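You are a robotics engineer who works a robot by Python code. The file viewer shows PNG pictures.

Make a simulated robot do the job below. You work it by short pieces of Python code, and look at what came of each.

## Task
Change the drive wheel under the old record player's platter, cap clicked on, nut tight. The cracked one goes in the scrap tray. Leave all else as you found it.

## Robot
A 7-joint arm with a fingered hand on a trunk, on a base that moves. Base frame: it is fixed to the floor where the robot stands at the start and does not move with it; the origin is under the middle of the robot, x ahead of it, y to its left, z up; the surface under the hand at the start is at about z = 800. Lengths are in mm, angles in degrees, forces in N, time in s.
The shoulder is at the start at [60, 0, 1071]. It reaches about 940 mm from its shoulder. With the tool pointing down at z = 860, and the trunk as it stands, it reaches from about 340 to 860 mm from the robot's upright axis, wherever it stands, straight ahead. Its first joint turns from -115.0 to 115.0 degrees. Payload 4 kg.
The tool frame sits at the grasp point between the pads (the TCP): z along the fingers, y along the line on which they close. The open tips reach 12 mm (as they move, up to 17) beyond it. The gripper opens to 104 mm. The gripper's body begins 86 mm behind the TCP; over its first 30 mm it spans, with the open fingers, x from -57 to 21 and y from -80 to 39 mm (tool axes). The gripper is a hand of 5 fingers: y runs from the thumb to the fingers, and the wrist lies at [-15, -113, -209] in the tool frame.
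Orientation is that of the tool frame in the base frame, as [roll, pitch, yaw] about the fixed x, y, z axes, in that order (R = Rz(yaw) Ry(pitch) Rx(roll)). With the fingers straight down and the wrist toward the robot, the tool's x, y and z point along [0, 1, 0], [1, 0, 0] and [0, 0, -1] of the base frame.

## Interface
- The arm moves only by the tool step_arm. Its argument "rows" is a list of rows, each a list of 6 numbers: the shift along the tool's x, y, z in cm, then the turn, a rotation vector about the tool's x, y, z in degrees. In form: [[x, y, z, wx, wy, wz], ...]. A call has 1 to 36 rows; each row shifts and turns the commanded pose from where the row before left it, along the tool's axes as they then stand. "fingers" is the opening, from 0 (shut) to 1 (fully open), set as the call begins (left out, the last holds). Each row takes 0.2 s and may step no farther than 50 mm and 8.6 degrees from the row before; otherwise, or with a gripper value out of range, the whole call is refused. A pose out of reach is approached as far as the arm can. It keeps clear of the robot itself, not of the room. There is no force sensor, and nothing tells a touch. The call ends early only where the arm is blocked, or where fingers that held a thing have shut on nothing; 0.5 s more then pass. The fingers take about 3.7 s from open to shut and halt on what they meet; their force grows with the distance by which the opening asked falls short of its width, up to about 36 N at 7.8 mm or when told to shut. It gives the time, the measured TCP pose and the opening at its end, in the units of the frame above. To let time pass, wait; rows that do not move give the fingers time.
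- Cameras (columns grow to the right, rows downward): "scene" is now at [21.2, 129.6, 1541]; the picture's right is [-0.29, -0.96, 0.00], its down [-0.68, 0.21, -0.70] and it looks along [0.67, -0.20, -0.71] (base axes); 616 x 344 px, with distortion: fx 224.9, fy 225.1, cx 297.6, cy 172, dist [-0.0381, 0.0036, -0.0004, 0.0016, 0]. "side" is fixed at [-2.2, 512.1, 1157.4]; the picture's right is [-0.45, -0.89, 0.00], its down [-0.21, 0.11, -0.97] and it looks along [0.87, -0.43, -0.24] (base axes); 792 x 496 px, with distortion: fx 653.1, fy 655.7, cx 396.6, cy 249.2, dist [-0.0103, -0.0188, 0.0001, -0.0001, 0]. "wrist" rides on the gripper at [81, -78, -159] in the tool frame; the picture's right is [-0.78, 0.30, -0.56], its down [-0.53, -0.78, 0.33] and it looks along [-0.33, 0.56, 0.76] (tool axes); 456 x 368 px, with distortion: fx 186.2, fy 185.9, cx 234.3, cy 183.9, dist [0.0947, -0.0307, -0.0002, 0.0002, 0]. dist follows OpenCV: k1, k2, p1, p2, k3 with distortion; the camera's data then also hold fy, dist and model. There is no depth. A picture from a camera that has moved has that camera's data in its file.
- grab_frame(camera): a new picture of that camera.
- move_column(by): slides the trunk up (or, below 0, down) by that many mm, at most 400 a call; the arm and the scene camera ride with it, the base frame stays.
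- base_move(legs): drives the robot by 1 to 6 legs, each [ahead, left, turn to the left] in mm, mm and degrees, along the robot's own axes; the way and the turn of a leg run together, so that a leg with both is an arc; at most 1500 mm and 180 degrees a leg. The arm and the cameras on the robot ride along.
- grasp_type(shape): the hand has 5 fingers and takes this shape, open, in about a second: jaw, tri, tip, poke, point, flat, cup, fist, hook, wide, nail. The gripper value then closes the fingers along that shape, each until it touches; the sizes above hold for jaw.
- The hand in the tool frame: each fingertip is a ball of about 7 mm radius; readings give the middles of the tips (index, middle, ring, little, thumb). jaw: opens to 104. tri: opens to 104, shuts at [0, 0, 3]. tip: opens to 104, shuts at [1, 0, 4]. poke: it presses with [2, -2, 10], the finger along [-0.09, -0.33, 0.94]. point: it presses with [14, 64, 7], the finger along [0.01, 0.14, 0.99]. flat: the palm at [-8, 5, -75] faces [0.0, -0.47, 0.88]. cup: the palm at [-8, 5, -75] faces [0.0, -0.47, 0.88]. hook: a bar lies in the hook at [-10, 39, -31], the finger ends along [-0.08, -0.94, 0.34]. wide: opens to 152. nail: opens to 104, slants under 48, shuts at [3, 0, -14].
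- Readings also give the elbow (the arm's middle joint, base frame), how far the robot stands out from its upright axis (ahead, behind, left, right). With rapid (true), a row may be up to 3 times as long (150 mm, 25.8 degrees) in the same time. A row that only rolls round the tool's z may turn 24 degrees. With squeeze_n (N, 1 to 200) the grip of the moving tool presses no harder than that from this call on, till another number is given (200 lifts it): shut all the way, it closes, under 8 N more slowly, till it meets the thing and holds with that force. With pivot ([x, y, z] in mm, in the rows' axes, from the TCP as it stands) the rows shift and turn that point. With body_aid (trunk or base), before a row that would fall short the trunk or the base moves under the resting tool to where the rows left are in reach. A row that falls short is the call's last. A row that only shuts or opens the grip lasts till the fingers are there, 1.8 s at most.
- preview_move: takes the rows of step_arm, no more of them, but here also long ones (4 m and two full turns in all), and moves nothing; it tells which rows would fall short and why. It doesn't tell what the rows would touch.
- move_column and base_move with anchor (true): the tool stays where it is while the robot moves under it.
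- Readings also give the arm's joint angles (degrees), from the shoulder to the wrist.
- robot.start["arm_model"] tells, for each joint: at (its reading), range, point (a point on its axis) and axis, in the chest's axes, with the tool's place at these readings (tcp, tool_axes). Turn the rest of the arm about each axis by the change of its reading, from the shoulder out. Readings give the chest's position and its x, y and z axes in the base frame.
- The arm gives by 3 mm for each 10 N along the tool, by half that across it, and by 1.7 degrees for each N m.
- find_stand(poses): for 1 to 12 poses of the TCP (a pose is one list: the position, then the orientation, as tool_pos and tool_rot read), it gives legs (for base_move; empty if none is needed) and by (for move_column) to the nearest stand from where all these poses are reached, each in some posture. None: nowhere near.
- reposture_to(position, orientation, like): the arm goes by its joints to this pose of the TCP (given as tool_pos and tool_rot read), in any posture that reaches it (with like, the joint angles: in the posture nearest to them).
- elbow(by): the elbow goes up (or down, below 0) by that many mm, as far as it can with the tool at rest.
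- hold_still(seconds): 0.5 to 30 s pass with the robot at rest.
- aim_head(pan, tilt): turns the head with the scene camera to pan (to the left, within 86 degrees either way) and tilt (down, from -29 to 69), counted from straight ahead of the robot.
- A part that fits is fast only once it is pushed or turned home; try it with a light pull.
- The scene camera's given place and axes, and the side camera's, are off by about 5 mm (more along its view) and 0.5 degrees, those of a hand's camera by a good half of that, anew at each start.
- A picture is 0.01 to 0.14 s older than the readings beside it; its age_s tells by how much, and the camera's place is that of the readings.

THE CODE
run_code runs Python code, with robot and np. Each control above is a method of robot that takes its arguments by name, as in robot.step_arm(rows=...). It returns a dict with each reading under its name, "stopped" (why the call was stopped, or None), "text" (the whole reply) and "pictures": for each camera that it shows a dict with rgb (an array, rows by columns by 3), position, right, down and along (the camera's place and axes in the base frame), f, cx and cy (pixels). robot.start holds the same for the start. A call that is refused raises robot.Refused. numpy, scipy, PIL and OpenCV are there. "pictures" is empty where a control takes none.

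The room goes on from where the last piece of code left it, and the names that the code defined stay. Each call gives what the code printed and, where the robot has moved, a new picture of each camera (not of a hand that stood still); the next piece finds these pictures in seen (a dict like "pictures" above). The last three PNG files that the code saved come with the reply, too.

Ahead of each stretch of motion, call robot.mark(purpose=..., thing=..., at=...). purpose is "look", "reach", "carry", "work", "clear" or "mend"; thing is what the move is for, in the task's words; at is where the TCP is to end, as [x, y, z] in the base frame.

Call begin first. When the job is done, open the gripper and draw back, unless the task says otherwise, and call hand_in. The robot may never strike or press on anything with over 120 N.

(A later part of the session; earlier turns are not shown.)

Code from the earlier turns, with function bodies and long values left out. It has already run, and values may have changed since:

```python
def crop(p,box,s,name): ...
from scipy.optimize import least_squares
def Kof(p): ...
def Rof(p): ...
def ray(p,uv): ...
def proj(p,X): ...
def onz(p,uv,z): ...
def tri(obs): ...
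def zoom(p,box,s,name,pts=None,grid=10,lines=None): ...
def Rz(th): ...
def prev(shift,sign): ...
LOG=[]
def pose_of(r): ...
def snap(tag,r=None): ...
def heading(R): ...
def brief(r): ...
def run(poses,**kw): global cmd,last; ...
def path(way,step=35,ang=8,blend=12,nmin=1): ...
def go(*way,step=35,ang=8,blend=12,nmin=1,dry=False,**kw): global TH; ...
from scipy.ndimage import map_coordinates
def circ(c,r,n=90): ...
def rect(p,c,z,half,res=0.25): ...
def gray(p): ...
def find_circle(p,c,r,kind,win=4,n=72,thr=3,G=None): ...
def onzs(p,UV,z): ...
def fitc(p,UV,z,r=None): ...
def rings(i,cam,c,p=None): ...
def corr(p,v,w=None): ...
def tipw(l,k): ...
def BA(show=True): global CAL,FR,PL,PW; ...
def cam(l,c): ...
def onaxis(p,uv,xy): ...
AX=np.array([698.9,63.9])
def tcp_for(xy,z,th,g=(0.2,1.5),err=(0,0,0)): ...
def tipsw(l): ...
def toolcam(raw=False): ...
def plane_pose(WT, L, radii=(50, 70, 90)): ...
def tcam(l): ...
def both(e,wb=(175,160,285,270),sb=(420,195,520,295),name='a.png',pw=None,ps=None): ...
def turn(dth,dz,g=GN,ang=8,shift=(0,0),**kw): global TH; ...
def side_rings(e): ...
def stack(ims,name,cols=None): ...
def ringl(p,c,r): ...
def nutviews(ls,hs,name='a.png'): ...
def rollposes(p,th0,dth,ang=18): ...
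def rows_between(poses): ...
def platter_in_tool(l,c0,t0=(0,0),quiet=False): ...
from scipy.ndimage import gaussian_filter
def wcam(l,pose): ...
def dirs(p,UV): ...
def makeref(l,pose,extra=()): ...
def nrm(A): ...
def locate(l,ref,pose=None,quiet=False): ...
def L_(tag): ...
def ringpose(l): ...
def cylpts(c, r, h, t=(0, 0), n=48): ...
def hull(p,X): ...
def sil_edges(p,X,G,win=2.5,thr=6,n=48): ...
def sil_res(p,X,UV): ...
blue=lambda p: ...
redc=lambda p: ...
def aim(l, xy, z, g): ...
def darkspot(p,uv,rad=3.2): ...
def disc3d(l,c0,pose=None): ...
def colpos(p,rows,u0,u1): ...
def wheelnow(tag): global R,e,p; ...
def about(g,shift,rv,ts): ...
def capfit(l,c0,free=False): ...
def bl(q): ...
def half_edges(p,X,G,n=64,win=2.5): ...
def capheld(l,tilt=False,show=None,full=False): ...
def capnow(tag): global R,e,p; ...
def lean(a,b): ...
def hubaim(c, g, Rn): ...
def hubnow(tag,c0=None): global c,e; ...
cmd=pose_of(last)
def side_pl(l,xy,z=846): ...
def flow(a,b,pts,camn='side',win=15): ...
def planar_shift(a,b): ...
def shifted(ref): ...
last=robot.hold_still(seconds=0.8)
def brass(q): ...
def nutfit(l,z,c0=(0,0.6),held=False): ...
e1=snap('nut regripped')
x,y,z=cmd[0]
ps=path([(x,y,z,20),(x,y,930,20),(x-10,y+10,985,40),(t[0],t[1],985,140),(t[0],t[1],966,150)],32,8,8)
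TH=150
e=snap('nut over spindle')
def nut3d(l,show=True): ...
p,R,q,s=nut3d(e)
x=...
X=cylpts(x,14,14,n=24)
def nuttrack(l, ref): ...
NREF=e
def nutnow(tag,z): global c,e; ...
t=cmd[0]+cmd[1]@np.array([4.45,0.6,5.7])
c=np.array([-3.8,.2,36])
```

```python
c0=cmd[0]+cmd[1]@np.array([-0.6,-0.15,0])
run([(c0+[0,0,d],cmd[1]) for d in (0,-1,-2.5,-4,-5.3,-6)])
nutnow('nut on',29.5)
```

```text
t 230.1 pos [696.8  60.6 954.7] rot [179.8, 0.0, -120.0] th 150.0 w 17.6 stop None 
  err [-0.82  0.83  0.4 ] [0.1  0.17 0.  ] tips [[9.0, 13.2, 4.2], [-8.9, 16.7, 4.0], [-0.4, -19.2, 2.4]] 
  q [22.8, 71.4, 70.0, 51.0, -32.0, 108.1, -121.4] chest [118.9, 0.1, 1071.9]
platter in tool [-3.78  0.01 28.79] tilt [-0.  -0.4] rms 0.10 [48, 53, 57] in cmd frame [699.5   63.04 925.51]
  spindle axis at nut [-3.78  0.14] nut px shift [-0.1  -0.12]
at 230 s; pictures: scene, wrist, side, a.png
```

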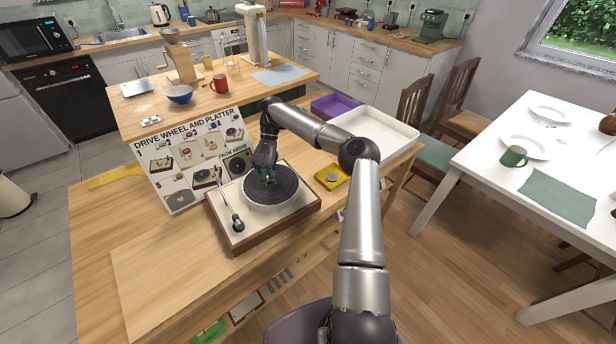

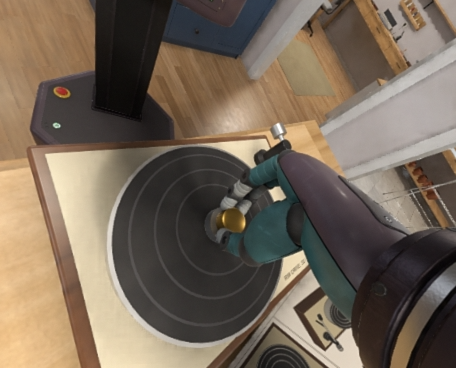

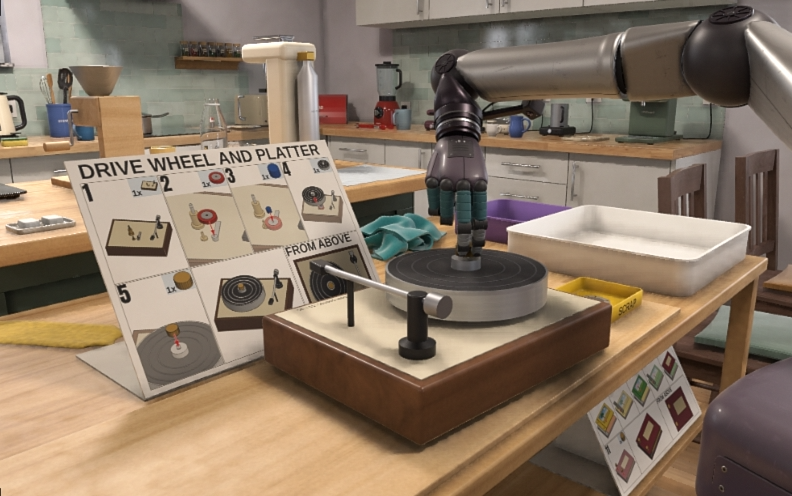

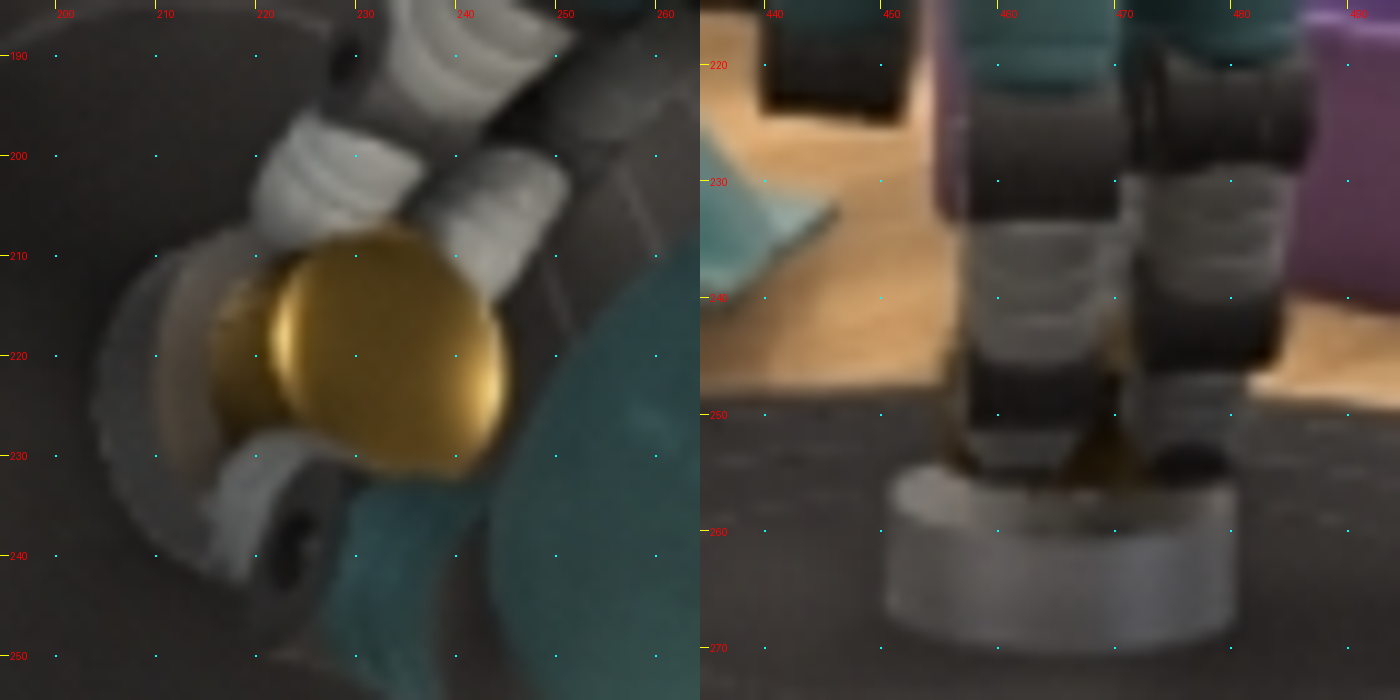

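```python
robot.mark(purpose="work",thing="nut",at=[699,63,952])
def turn2(dth,dz0,dz,g,ang=8.4,shift=(0,0),**kw):
    global TH
    g=np.array([g[0],g[1],0]); c=cmd[0]+cmd[1]@g; n=int(np.ceil(abs(dth)/ang+1)); v=np.ones(n); v[0]=v[-1]=.5; t=np.cumsum(v)/v.sum()
    ps=[(c+np.array([shift[0],shift[1],dz])*s+[0,0,dz0*min(1,(k+1)/2)]-Rz(TH+dth*s)@g,Rz(TH+dth*s)) for k,s in enumerate(t)]
    r=run(ps,**kw); TH+=dth; return r
turn2(-292,-1.2,-1.0,(-3.8,0.1),shift=(-0.3,0.6),squeeze_n=12)
nutnow('cw 292',27.5); nutviews([L_('rewound3'),e],[2.9,2.5],'b.png'); print(side_pl(e,AX,925.6),side_pl(L_('pl released'),AX,925.6))
```

```text
t 237.8 pos [701.7  61.4 951.1] rot [-179.8, -0.2, -51.9] th -141.9 w 19.2 stop None 
  err [ 0.15  0.62 -1.  ] [-0.03 -0.28  0.1 ] tips [[9.0, 13.8, 4.3], [-8.9, 18.1, 3.8], [1.7, -16.4, 1.4]] 
  q [-30.2, 59.9, -39.9, 53.5, 11.3, 104.7, 139.9] chest [119.1, 0.7, 1072.1]
platter in tool [-4.21  1.03 27.07] tilt [-0.19 -0.06] rms 0.11 [48, 54, 56] in cmd frame [698.14  63.46 925.03]
  spindle axis at nut [-4.15  1.05] nut px shift [ 0.57 -1.12]
[699.27  62.95] [699.28  62.9 ]
at 238 s; pictures: scene, wrist, side, a.png, b.png
```

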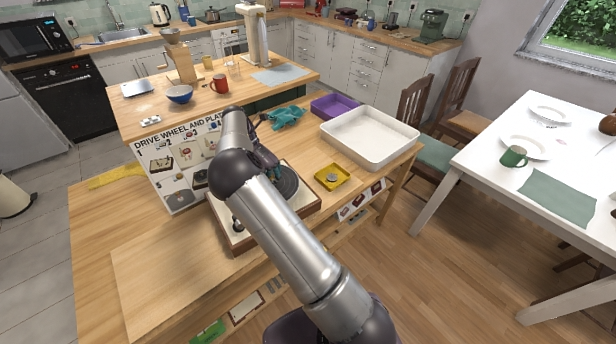

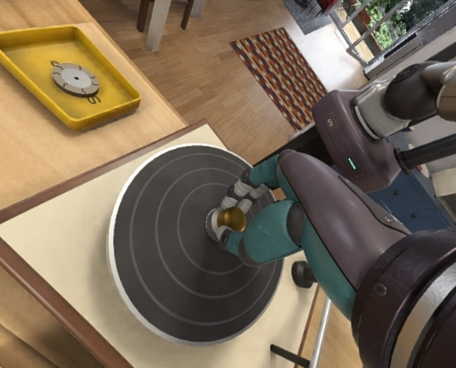

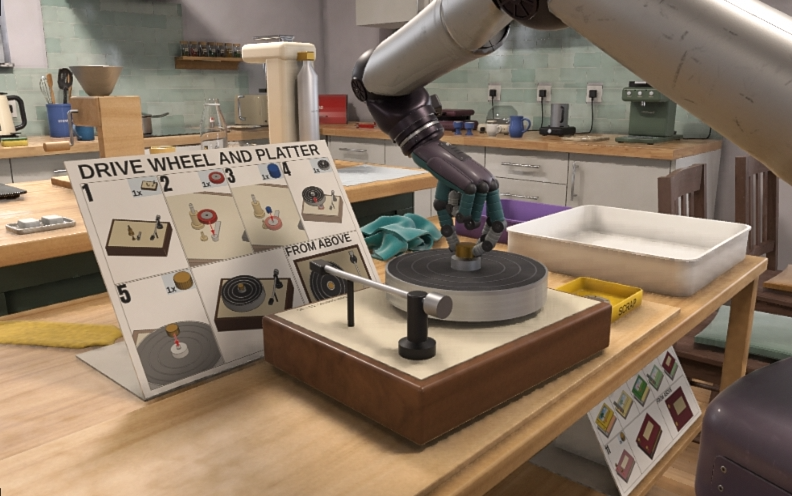

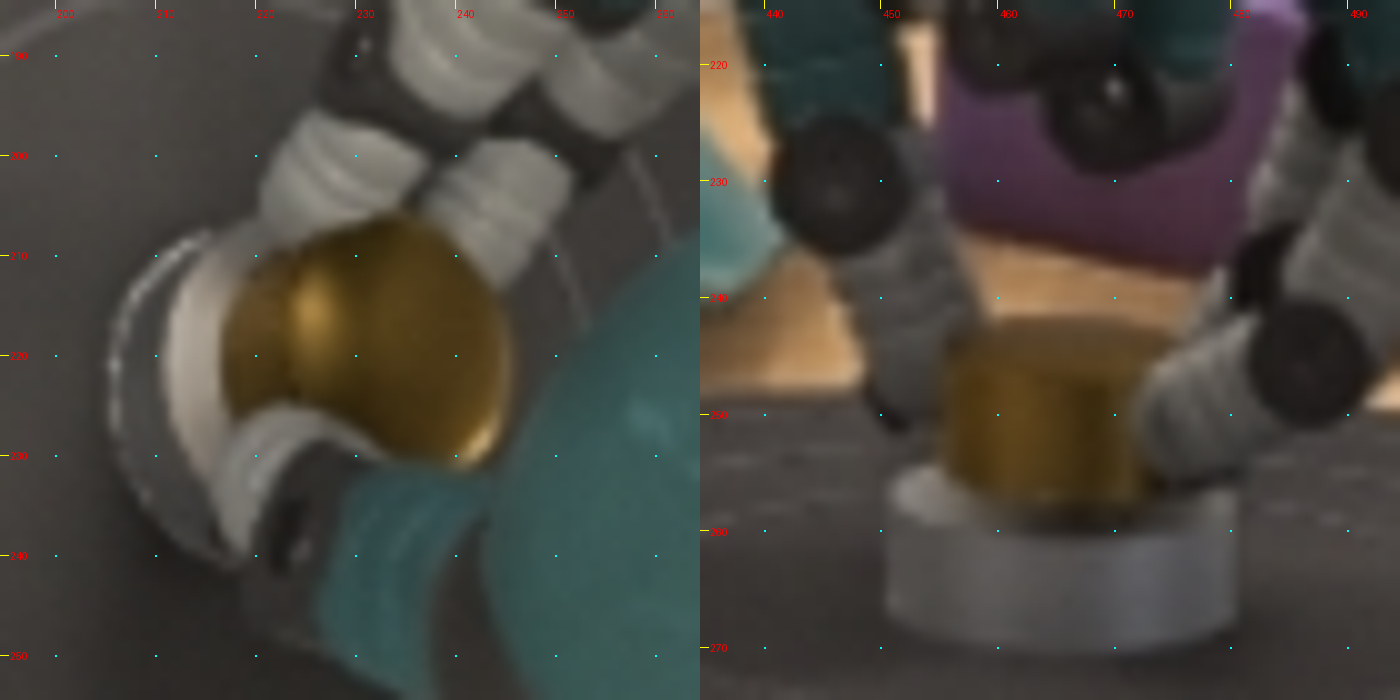

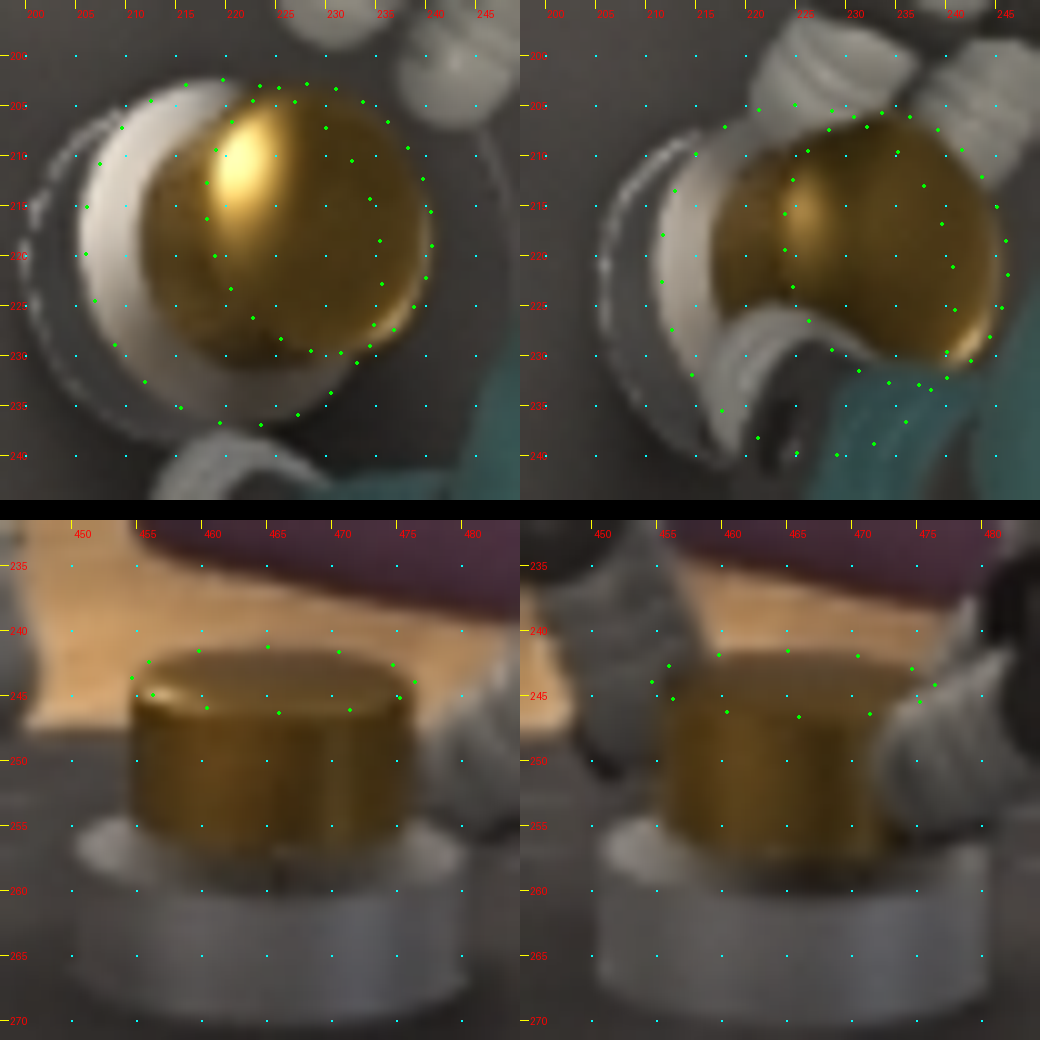

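```python
tg=tcp_for((699.4,63.1),953.2,150,g=(0.0,0.6))
robot.mark(purpose="reach",thing="nut",at=[round(float(v),1) for v in tg[:3]])
p=np.array(tg[:3])
ps=[cmd,(p,Rz(TH+6))]+rollposes(p,TH+6,150-(TH+6))
run(ps,fingers=0.4); TH=150
nutnow('rewound cw1',28)
```

```text
t 244.0 pos [700.   64.5 953.4] rot [179.8, -0.2, -119.8] th 150.2 w 42.9 stop None 
  err [0.08 1.7  0.2 ] [-0.07  0.27  0.2 ] tips [[8.5, 28.1, 3.0], [-8.8, 27.4, 4.3], [-0.4, -29.0, 3.0]] 
  q [19.2, 66.9, 57.2, 49.9, -22.0, 106.0, -126.6] chest [118.8, 0.3, 1072.4]
platter in tool [ 0.85  0.29 28.44] tilt [-0.23 -0.35] rms 0.11 [48, 50, 55] in cmd frame [699.24  62.2  924.76]
  spindle axis at nut [0.93 0.4 ] nut px shift [-3.71 -4.03]
at 244 s; pictures: scene, wrist, side, a.png
```

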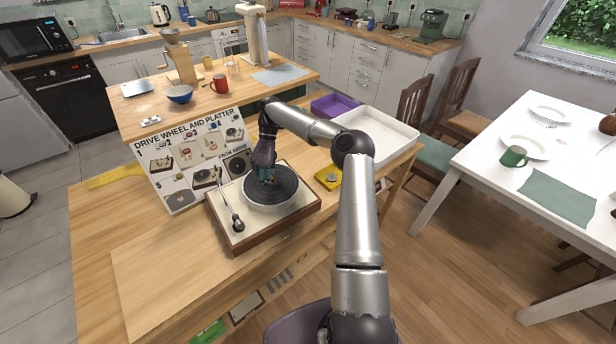

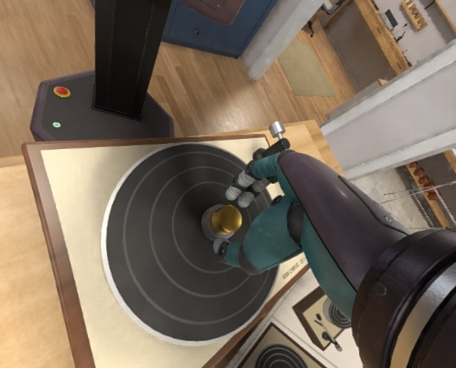

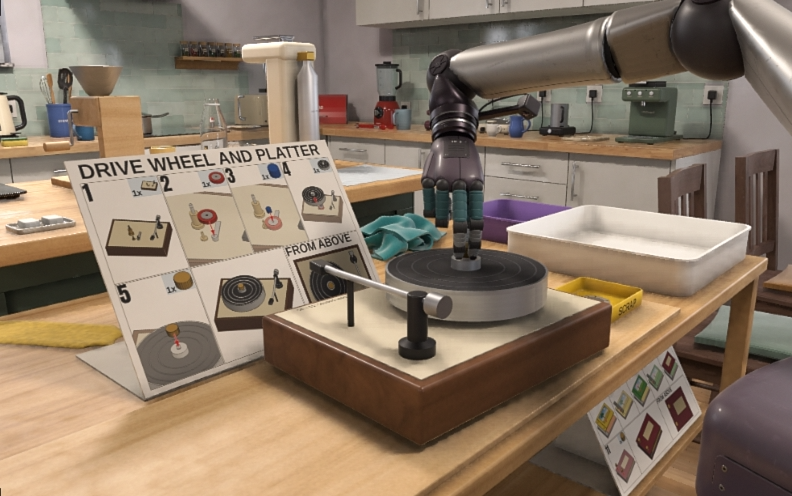

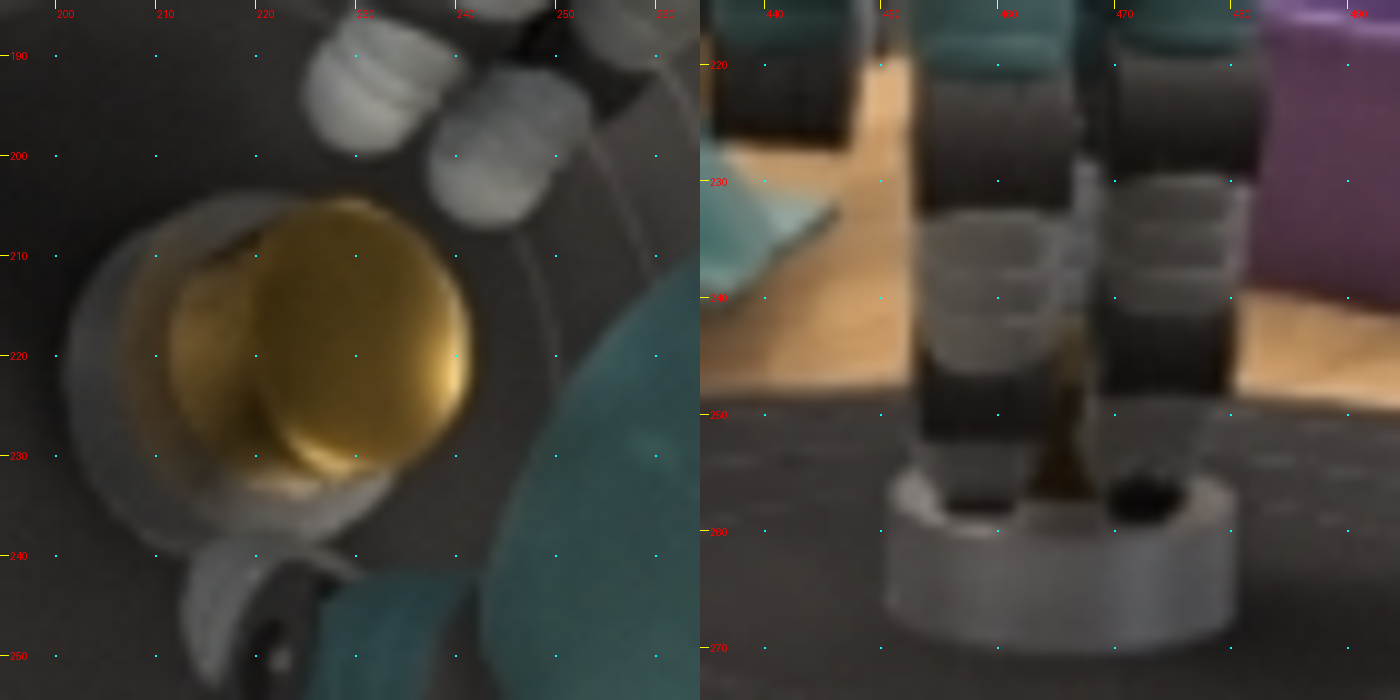

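```python
p=cmd[0]+cmd[1]@np.array([0.8,-0.2,0])
robot.mark(purpose="work",thing="nut",at=[round(float(v),1) for v in p+[0,0,-1]])
run([(p,cmd[1]),(p,cmd[1])],fingers=0,squeeze_n=14)
nutnow('grip cw2',28)
if last['width']>15 and abs(c[0])<2 and abs(c[1]-0.6)<1.5:
    turn2(-292,0,-1.0,(c[0],c[1]),shift=(-0.4,1.0))
    nutnow('cw 584',27)
    print(side_pl(e,AX,925.6))
```

```text
t 246.5 pos [699.1  63.8 953.1] rot [179.7, -0.2, -119.8] th 150.2 w 21.2 stop None 
  err [-0.59  1.79 -0.1 ] [-0.02  0.36  0.2 ] tips [[9.0, 16.4, 3.3], [-10.3, 15.9, 3.2], [-0.3, -18.4, 2.7]] 
  q [19.4, 66.9, 57.2, 50.0, -22.0, 105.9, -126.7] chest [119.2, 0.4, 1072.4]
platter in tool [-0.18  0.83 27.83] tilt [-0.23 -0.28] rms 0.12 [48, 56, 55] in cmd frame [699.06  62.57 925.37]
  spindle axis at nut [-0.1   0.92] nut px shift [-2.78 -2.73]
t 254.4 pos [699.4  65.7 952.7] rot [-179.8, 0.2, -51.9] th -141.9 w 20.3 stop None 
  err [-0.03  1.75  0.5 ] [ 0.28 -0.03  0.1 ] tips [[8.2, 16.9, 4.5], [-8.1, 15.9, 3.3], [-0.3, -18.4, 2.7]] 
  q [-36.1, 65.3, -57.0, 54.0, 24.1, 107.1, 132.8] chest [119.2, 0.9, 1070.0]
platter in tool [ 0.95  1.47 27.52] tilt [0.13 0.  ] rms 0.11 [50, 52, 56] in cmd frame [698.85  62.3  924.68]
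  spindle axis at nut [0.91 1.47] nut px shift [-3.73 -3.42]
[699.21  62.96]
at 254 s; pictures: scene, wrist, side, a.png
```

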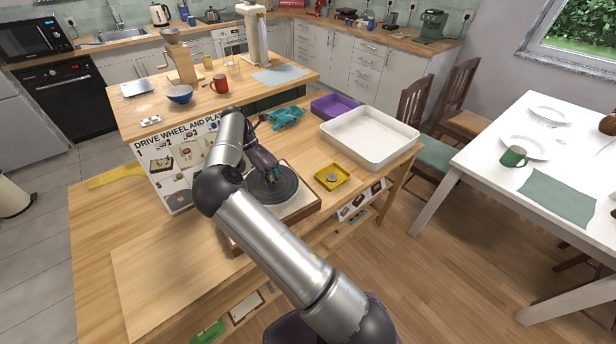

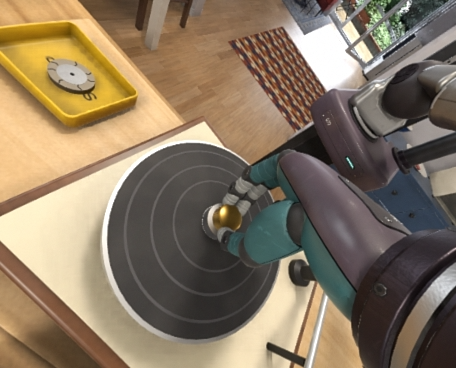

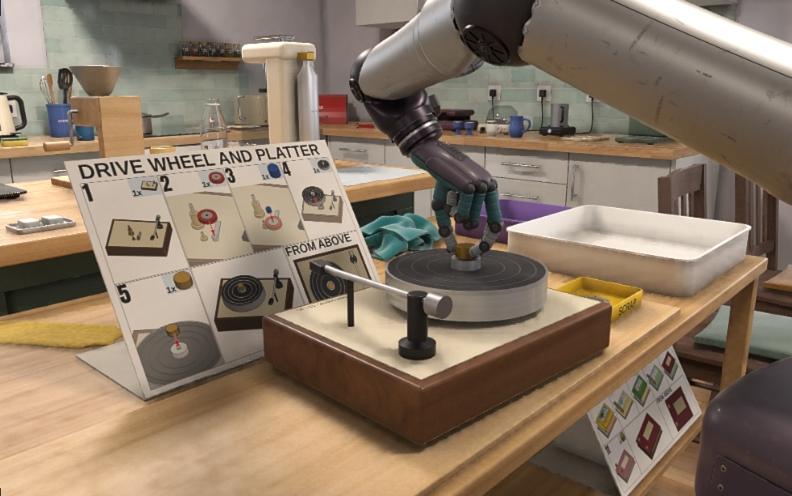

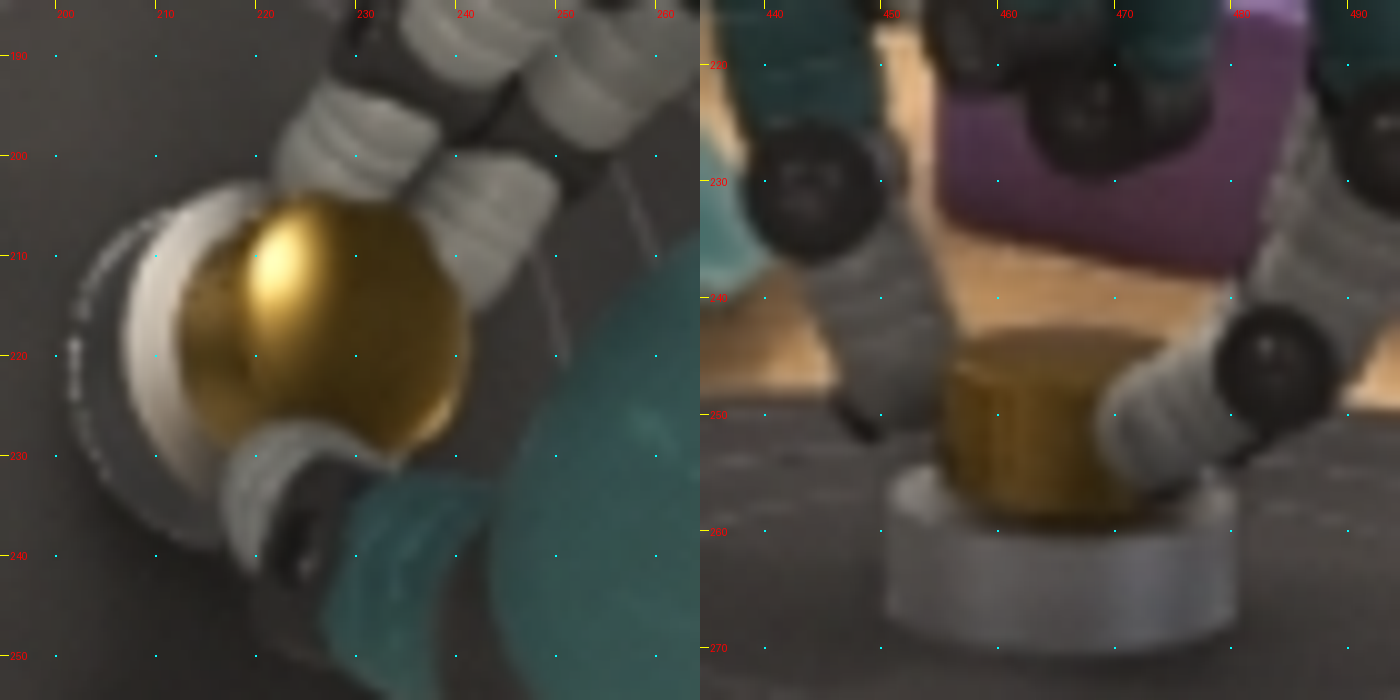

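```python
print([(i,l['tag']) for i,l in enumerate(LOG)][:25])
nutviews([LOG[3],L_('cw 292'),L_('cw 584')],[0,2.45,1.45])
def col(l,u0=461,u1=468,v0=236,v1=264):
    a=l['side']['rgb'][v0:v1,u0:u1].astype(float).mean(1); return a
for l in [LOG[0],LOG[3],L_('cw 292'),L_('cw 584')]:
    a=col(l); print(l['tag'],np.round((a[:,0]-a[:,2])/(a[:,0]+a[:,2])*100).astype(int))
```

```text
[(0, 'start'), (1, 'stand'), (2, 'over nut'), (3, 'at nut'), (4, 'nut gripped'), (5, 'nut +135'), (6, 'nut +295'), (7, 'nut pull'), (8, 'rewound'), (9, 'nut +585'), (10, 'rewound2'), (11, 'nut +755'), (12, 'nut +890'), (13, 'nut pull2'), (14, 'rewound3'), (15, 'nut +1100'), (16, 'nut over board'), (17, 'nut down'), (18, 'nut released'), (19, 'over hub'), (20, 'at hub'), (21, 'hub gripped'), (22, 'platter +22'), (23, 'platter +22 b'), (24, 'platter +90')]
start [30 27 32 33 34 32 30 29 33 37 40 43 44 53 60 57 56 57 57 55 55 55 52 34
 13  8  5  3]
at nut [30 27 32 33 34 33 31 29 32 35 39 42 45 54 60 58 58 59 58 56 55 56 54 39
 17  8  4  3]
cw 292 [30 27 32 33 31 26 33 33 36 42 48 54 54 55 55 55 55 55 54 53 48 35 26 17
 10  4  3  3]
cw 584 [30 27 32 33 33 31 27 33 35 39 44 48 54 57 56 55 54 54 54 54 54 49 43 44
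 21  7  4  3]
at 254 s; pictures: a.png
```

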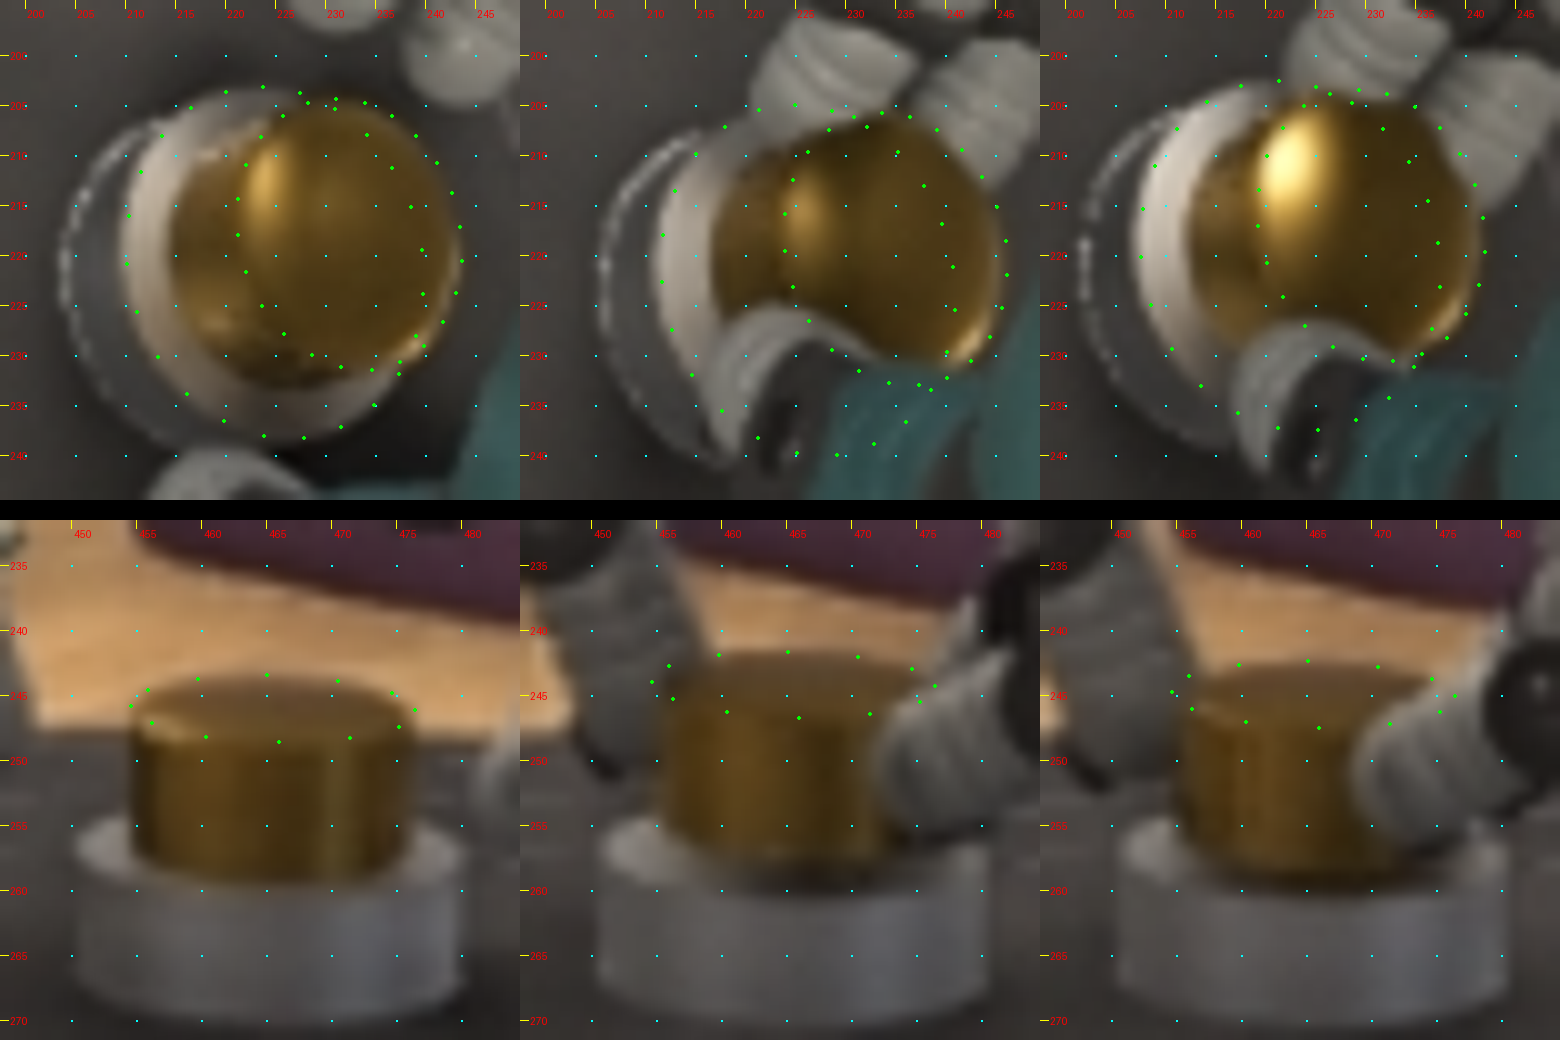

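```python
def nuttop(l,u0=463,u1=469):
    a=l['side']['rgb'][239:247,u0:u1].astype(float).mean(1).sum(1)
    hi=a[1]; lo=a[6]; k=np.where(a[1:]<(hi+lo)/2)[0][0]+1
    return 239+k-1+(a[k-1]-(hi+lo)/2)/(a[k-1]-a[k]), a.round()
for l in [LOG[0],LOG[3],L_('cw 292'),L_('cw 584')]: print(l['tag'],*nuttop(l))
tg=tcp_for((699.06,62.57),952.3,150,g=(0.0,0.8))
robot.mark(purpose="reach",thing="nut",at=[round(float(v),1) for v in tg[:3]])
p=np.array(tg[:3])
ps=[cmd,(p,Rz(TH+6))]+rollposes(p,TH+6,150-(TH+6))
run(ps,fingers=0.36); TH=150
nutnow('rewound cw2',27)
if abs(c[0])<1.6 and abs(c[1]-0.6)<1.5:
    p=cmd[0]+cmd[1]@np.array([c[0]*0.7,(c[1]-0.6)*0.7,0])
    robot.mark(purpose="work",thing="nut",at=[round(float(v),1) for v in p+[0,0,-1]])
    run([(p,cmd[1]),(p,cmd[1])],fingers=0,squeeze_n=15)
    nutnow('grip cw3',27)
    if last['width']>15 and abs(c[0])<2 and abs(c[1]-0.6)<1.5:
        turn2(-292,0,-1.1,(c[0],c[1]),shift=(-0.3,0.4))
        nutnow('cw 876',26)
        print(side_pl(e,AX,925.6),*nuttop(e))
```

```text
start 243.8172268907563 [388. 401. 430. 439. 416. 297. 236. 226.]
at nut 243.76934749620636 [384. 392. 412. 415. 393. 283. 225. 211.]
cw 292 241.71058965102287 [376. 383. 384. 246. 207. 195. 188. 178.]
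cw 584 242.5916784203103 [378. 378. 385. 360. 242. 209. 201. 199.]
t 260.2 pos [698.7  62.  953.8] rot [179.9, -0.1, -119.6] th 150.4 w 38.1 stop None 
  err [-1.05 -0.17  1.5 ] [-0.04  0.14  0.4 ] tips [[8.6, 24.7, 3.9], [-9.6, 25.5, 3.8], [0.1, -25.6, 2.3]] 
  q [13.5, 60.9, 37.7, 50.2, -7.2, 103.9, -134.7] chest [117.9, 1.3, 1072.0]
platter in tool [-0.52  0.72 29.3 ] tilt [-0.14 -0.22] rms 0.13 [48, 51, 55] in cmd frame [699.39  62.98 923.  ]
  spindle axis at nut [-0.47  0.8 ] nut px shift [-3.51 -3.19]
t 262.6 pos [699.4  64.  953. ] rot [179.8, -0.1, -119.7] th 150.3 w 18.7 stop None 
  err [-0.46  1.47  0.7 ] [0.01 0.22 0.3 ] tips [[8.4, 16.0, 3.9], [-9.2, 15.3, 3.3], [-0.1, -19.1, 2.4]] 
  q [13.5, 61.0, 37.7, 50.2, -7.2, 103.8, -134.7] chest [118.2, 1.4, 1072.0]
platter in tool [ 0.48  0.47 27.77] tilt [-0.04 -0.32] rms 0.12 [50, 53, 57] in cmd frame [699.21  62.35 924.53]
  spindle axis at nut [0.49 0.57] nut px shift [-3.88 -2.15]
t 270.5 pos [698.3  65.4 951.8] rot [179.9, -0.2, -51.5] th -141.5 w 18.1 stop None 
  err [-0.69  1.98  0.6 ] [-0.22 -0.05  0.5 ] tips [[9.2, 17.2, 4.0], [-9.2, 15.3, 3.3], [1.7, -17.9, 3.4]] 
  q [-39.7, 71.1, -71.3, 54.7, 34.8, 109.7, 126.3] chest [119.0, 1.5, 1071.5]
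platter in tool [ 1.32  0.62 27.36] tilt [-0.09 -0.09] rms 0.13 [51, 53, 58] in cmd frame [699.31  62.   923.84]
  spindle axis at nut [1.34 0.65] nut px shift [-4.74 -2.6 ]
[699.28  62.97] 243.43130311614732 [381. 391. 411. 412. 347. 230. 202. 194.]
at 271 s; pictures: scene, wrist, side, a.png
```

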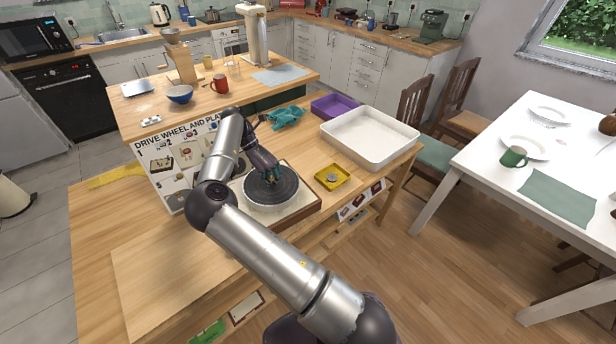

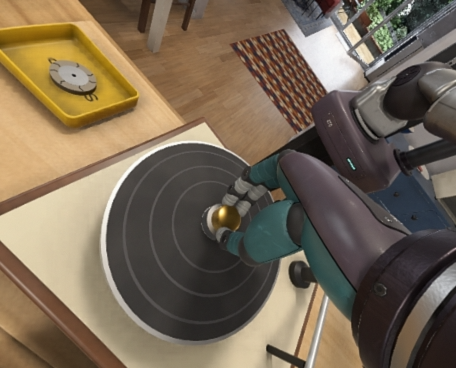

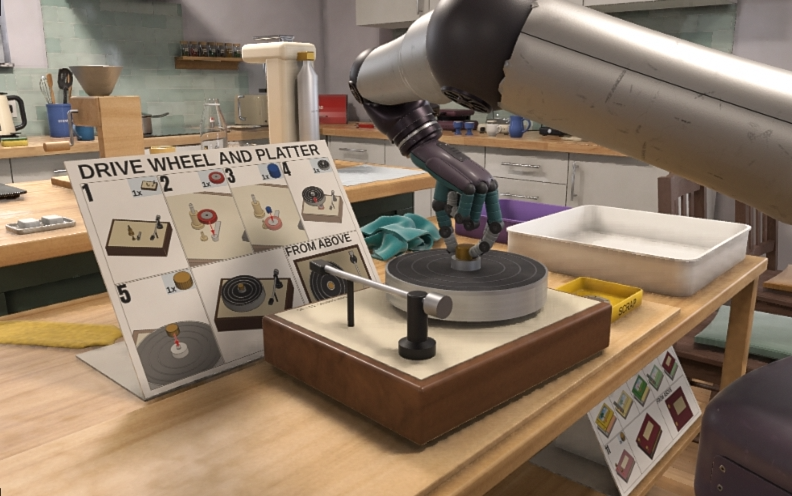

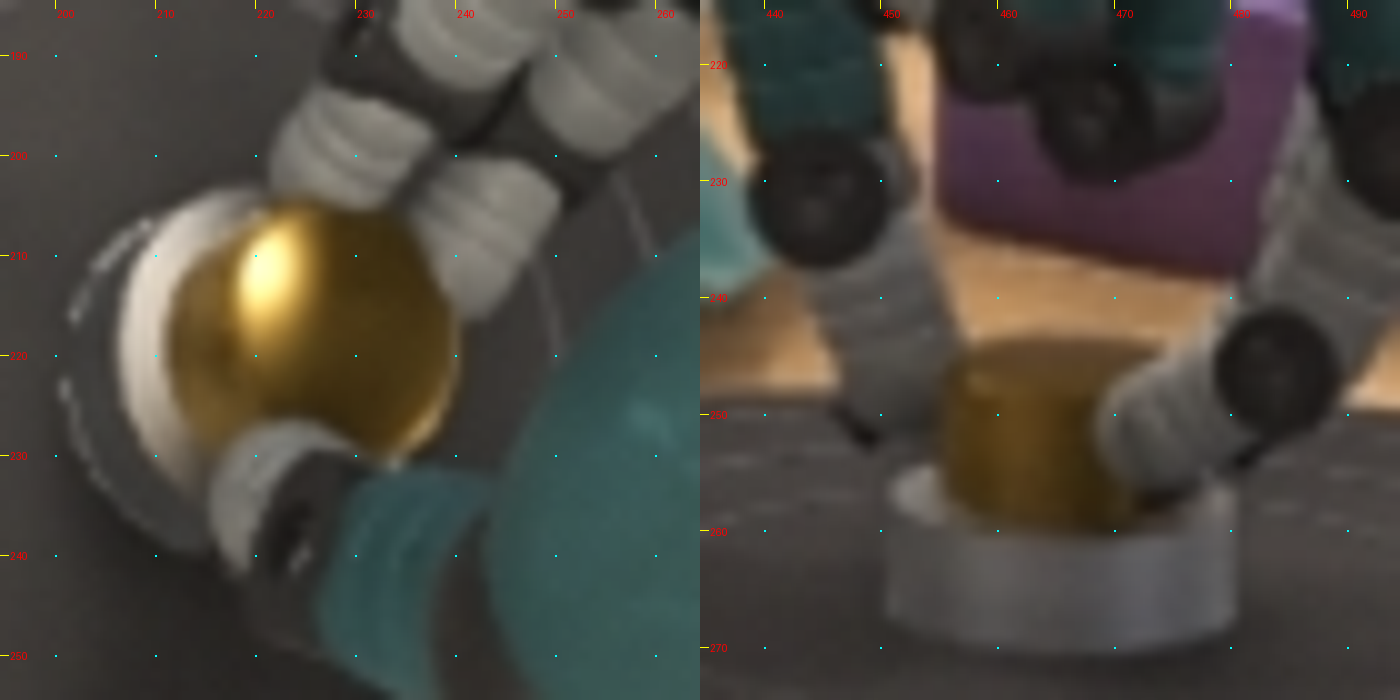

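```python
tg=tcp_for((699.2,62.4),950.9,150,g=(0.0,0.7))
robot.mark(purpose="reach",thing="nut",at=[round(float(v),1) for v in tg[:3]])
p=np.array(tg[:3])
ps=[cmd,(p,Rz(TH+6))]+rollposes(p,TH+6,150-(TH+6))
run(ps,fingers=0.36); TH=150
nutnow('rewound cw3',27)
if abs(c[0])<1.6 and abs(c[1]-0.6)<1.5 and c[2]>25:
    p=cmd[0]+cmd[1]@np.array([c[0]*0.4,(c[1]-0.6)*0.4,0])
    robot.mark(purpose="work",thing="nut",at=[round(float(v),1) for v in p+[0,0,-0.6]])
    run([(p,cmd[1]),(p,cmd[1])],fingers=0,squeeze_n=27)
    nutnow('grip cw4',27)
    if last['width']>13 and abs(c[0])<2 and abs(c[1]-0.6)<1.5:
        turn2(-215,0,-0.6,(c[0],c[1]),shift=(-0.1,0.0))
        nutnow('cw 1091',26)
        print(side_pl(e,AX,925.6),*nuttop(e))
```

```text
t 276.5 pos [699.3  64.  953.8] rot [179.8, -0.2, -119.4] th 150.6 w 38.5 stop None 
  err [-0.51  1.95  2.9 ] [-0.07  0.27  0.6 ] tips [[8.8, 25.8, 3.9], [-9.3, 25.8, 3.8], [0.8, -27.0, 3.1]] 
  q [7.3, 57.9, 21.6, 50.1, 4.1, 103.9, -141.0] chest [118.4, 1.3, 1070.8]
platter in tool [-0.64  0.54 29.02] tilt [-0.35 -0.22] rms 0.11 [49, 51, 55] in cmd frame [699.66  62.88 921.88]
  spindle axis at nut [-0.53  0.61] nut px shift [-3.66 -2.15]
t 278.4 pos [699.5  63.7 951.2] rot [179.8, -0.3, -119.4] th 150.6 w 17.0 stop None 
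  err [-0.46  1.44  0.3 ] [-0.16  0.32  0.6 ] tips [[8.0, 16.4, 4.2], [-11.5, 13.9, 3.9], [-0.1, -17.8, 3.0]] 
  q [7.2, 58.0, 21.6, 50.2, 4.1, 103.7, -141.0] chest [119.9, 1.2, 1071.3]
platter in tool [-0.02  0.89 26.97] tilt [-0.31 -0.27] rms 0.09 [49, 51, 57] in cmd frame [699.2   62.72 923.93]
  spindle axis at nut [0.08 0.96] nut px shift [-3.83 -1.94]
t 284.3 pos [697.2  63.3 951.9] rot [-179.9, -0.3, 25.3] th -64.7 w 15.8 stop None 
  err [-1.54 -0.23  1.6 ] [ 0.22 -0.23  0.3 ] tips [[7.9, 17.7, 4.3], [-8.6, 14.9, 4.0], [0.4, -16.8, 2.9]] 
  q [-63.8, 61.5, -76.3, 91.1, 30.0, 53.2, 57.8] chest [118.3, 2.0, 1070.9]
platter in tool [ 0.35  0.83 25.96] tilt [-0.39  0.09] rms 0.12 [48, 52, 56] in cmd frame [699.41  62.92 924.34]
  spindle axis at nut [0.46 0.81] nut px shift [-4.38 -3.  ]
[699.3   62.94] 240.54901960784315 [205. 230. 222. 244. 272. 246. 221. 203.]
at 284 s; pictures: scene, wrist, side, a.png
```

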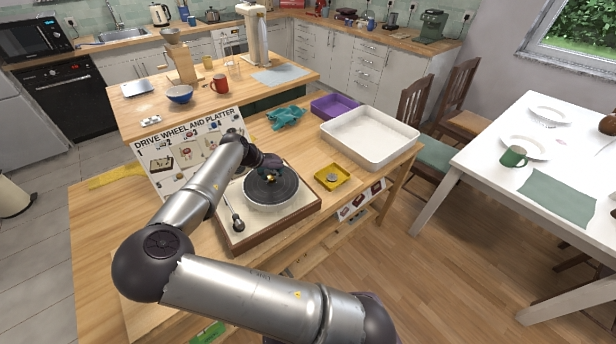

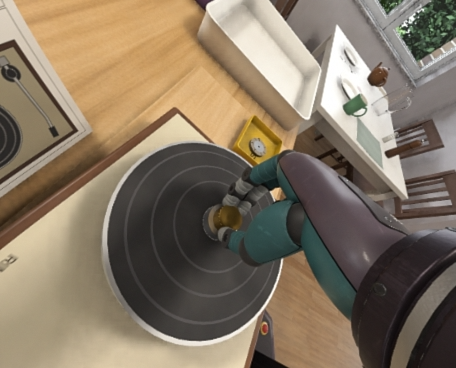

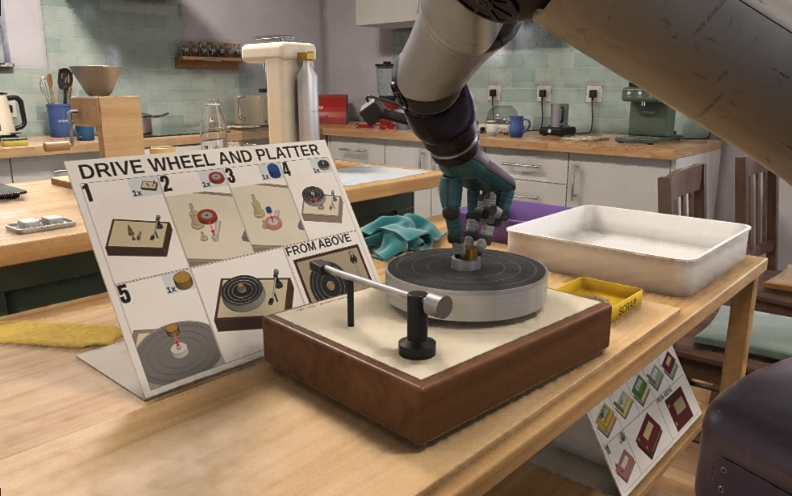

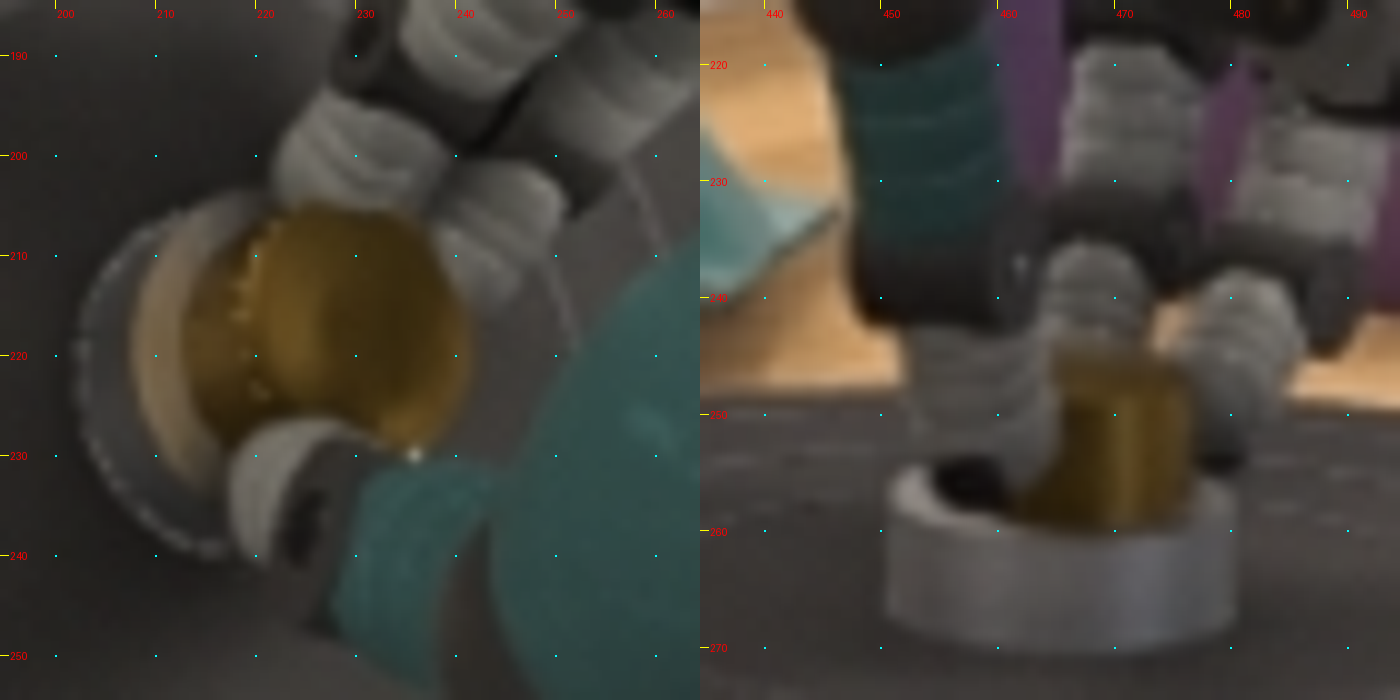

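```python
robot.mark(purpose="work",thing="nut",at=[round(float(v),1) for v in cmd[0]])
turn2(-77,0,0.0,(c[0],c[1]),ang=6.5,shift=(-0.1,-0.4),fingers=0,squeeze_n=30)
nutnow('cw 1168',26)
print(side_pl(e,AX,925.6),*nuttop(e))
for l in LOG[4:16]: print(l['tag'],l['r']['tool_rot'],l['r']['width'],[l['r']['fingertips'][i] for i in (0,1,4)])
```

```text
t 287.5 pos [694.8  69.2 950.8] rot [179.8, 0.5, -51.1] th -141.1 w 14.7 stop None 
  err [-4.95  5.89  0.5 ] [0.27 0.47 0.9 ] tips [[4.2, 18.3, 3.5], [-8.7, 10.3, 3.3], [-3.4, -14.2, 1.9]] 
  q [-40.2, 73.3, -75.4, 54.2, 38.5, 111.6, 124.2] chest [116.5, 2.5, 1069.2]
platter in tool [ 5.99  1.22 25.82] tilt [ 0.38 -0.35] rms 0.12 [53, 55, 57] in cmd frame [702.47  57.85 924.48]
  spindle axis at nut [5.88 1.31] nut px shift [-7.72 -5.  ]
[698.94  63.23] 244.0562613430127 [381. 392. 416. 425. 426. 310. 219. 206.]
nut gripped [179.9, -0.4, -45.0] 24.1 [[9.2, 19.8, 3.6], [-8.9, 18.4, 4.1], [0.0, -19.7, 2.8]]
nut +135 [179.7, 0.3, 90.0] 17.6 [[6.4, 16.9, 3.6], [-7.9, 15.5, 3.0], [-4.1, -16.2, 1.7]]
nut +295 [179.6, 0.4, -109.7] 20.1 [[9.1, 17.6, 4.8], [-8.9, 15.1, 3.0], [0.0, -16.9, 2.0]]
nut pull [179.6, 0.4, -109.6] 20.1 [[9.1, 17.6, 4.8], [-8.9, 15.1, 3.0], [0.0, -16.9, 2.0]]
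rewound [179.6, -0.5, -49.9] 41.8 [[8.9, 27.8, 3.7], [-9.0, 28.0, 4.9], [0.4, -28.4, 3.1]]
nut +585 [179.8, -0.1, -119.8] 19.0 [[8.9, 15.0, 4.0], [-8.5, 16.6, 4.0], [1.0, -17.7, 2.3]]
rewound2 [179.7, -0.2, -49.7] 41.2 [[7.9, 27.5, 3.5], [-7.5, 27.1, 3.9], [-0.2, -29.3, 2.6]]
nut +755 [180.0, 0.0, 120.2] 17.4 [[9.8, 16.5, 4.4], [-9.4, 13.9, 3.4], [-0.1, -18.0, 1.2]]
nut +890 [179.8, 0.0, -104.5] 16.5 [[8.8, 15.7, 5.1], [-9.4, 13.9, 3.4], [0.0, -17.9, 2.9]]
nut pull2 [179.9, 0.0, -104.4] 16.5 [[8.8, 15.7, 5.1], [-9.4, 13.9, 3.4], [0.0, -17.9, 2.9]]
rewound3 [179.8, -0.3, -49.4] 43.0 [[8.8, 28.3, 3.8], [-9.3, 28.4, 4.1], [-0.3, -29.3, 2.8]]
nut +1100 [179.9, 0.2, 160.1] 20.0 [[8.8, 16.5, 3.9], [-9.1, 15.9, 4.1], [0.2, -16.6, 3.8]]
at 287 s; pictures: scene, wrist, side, a.png
```

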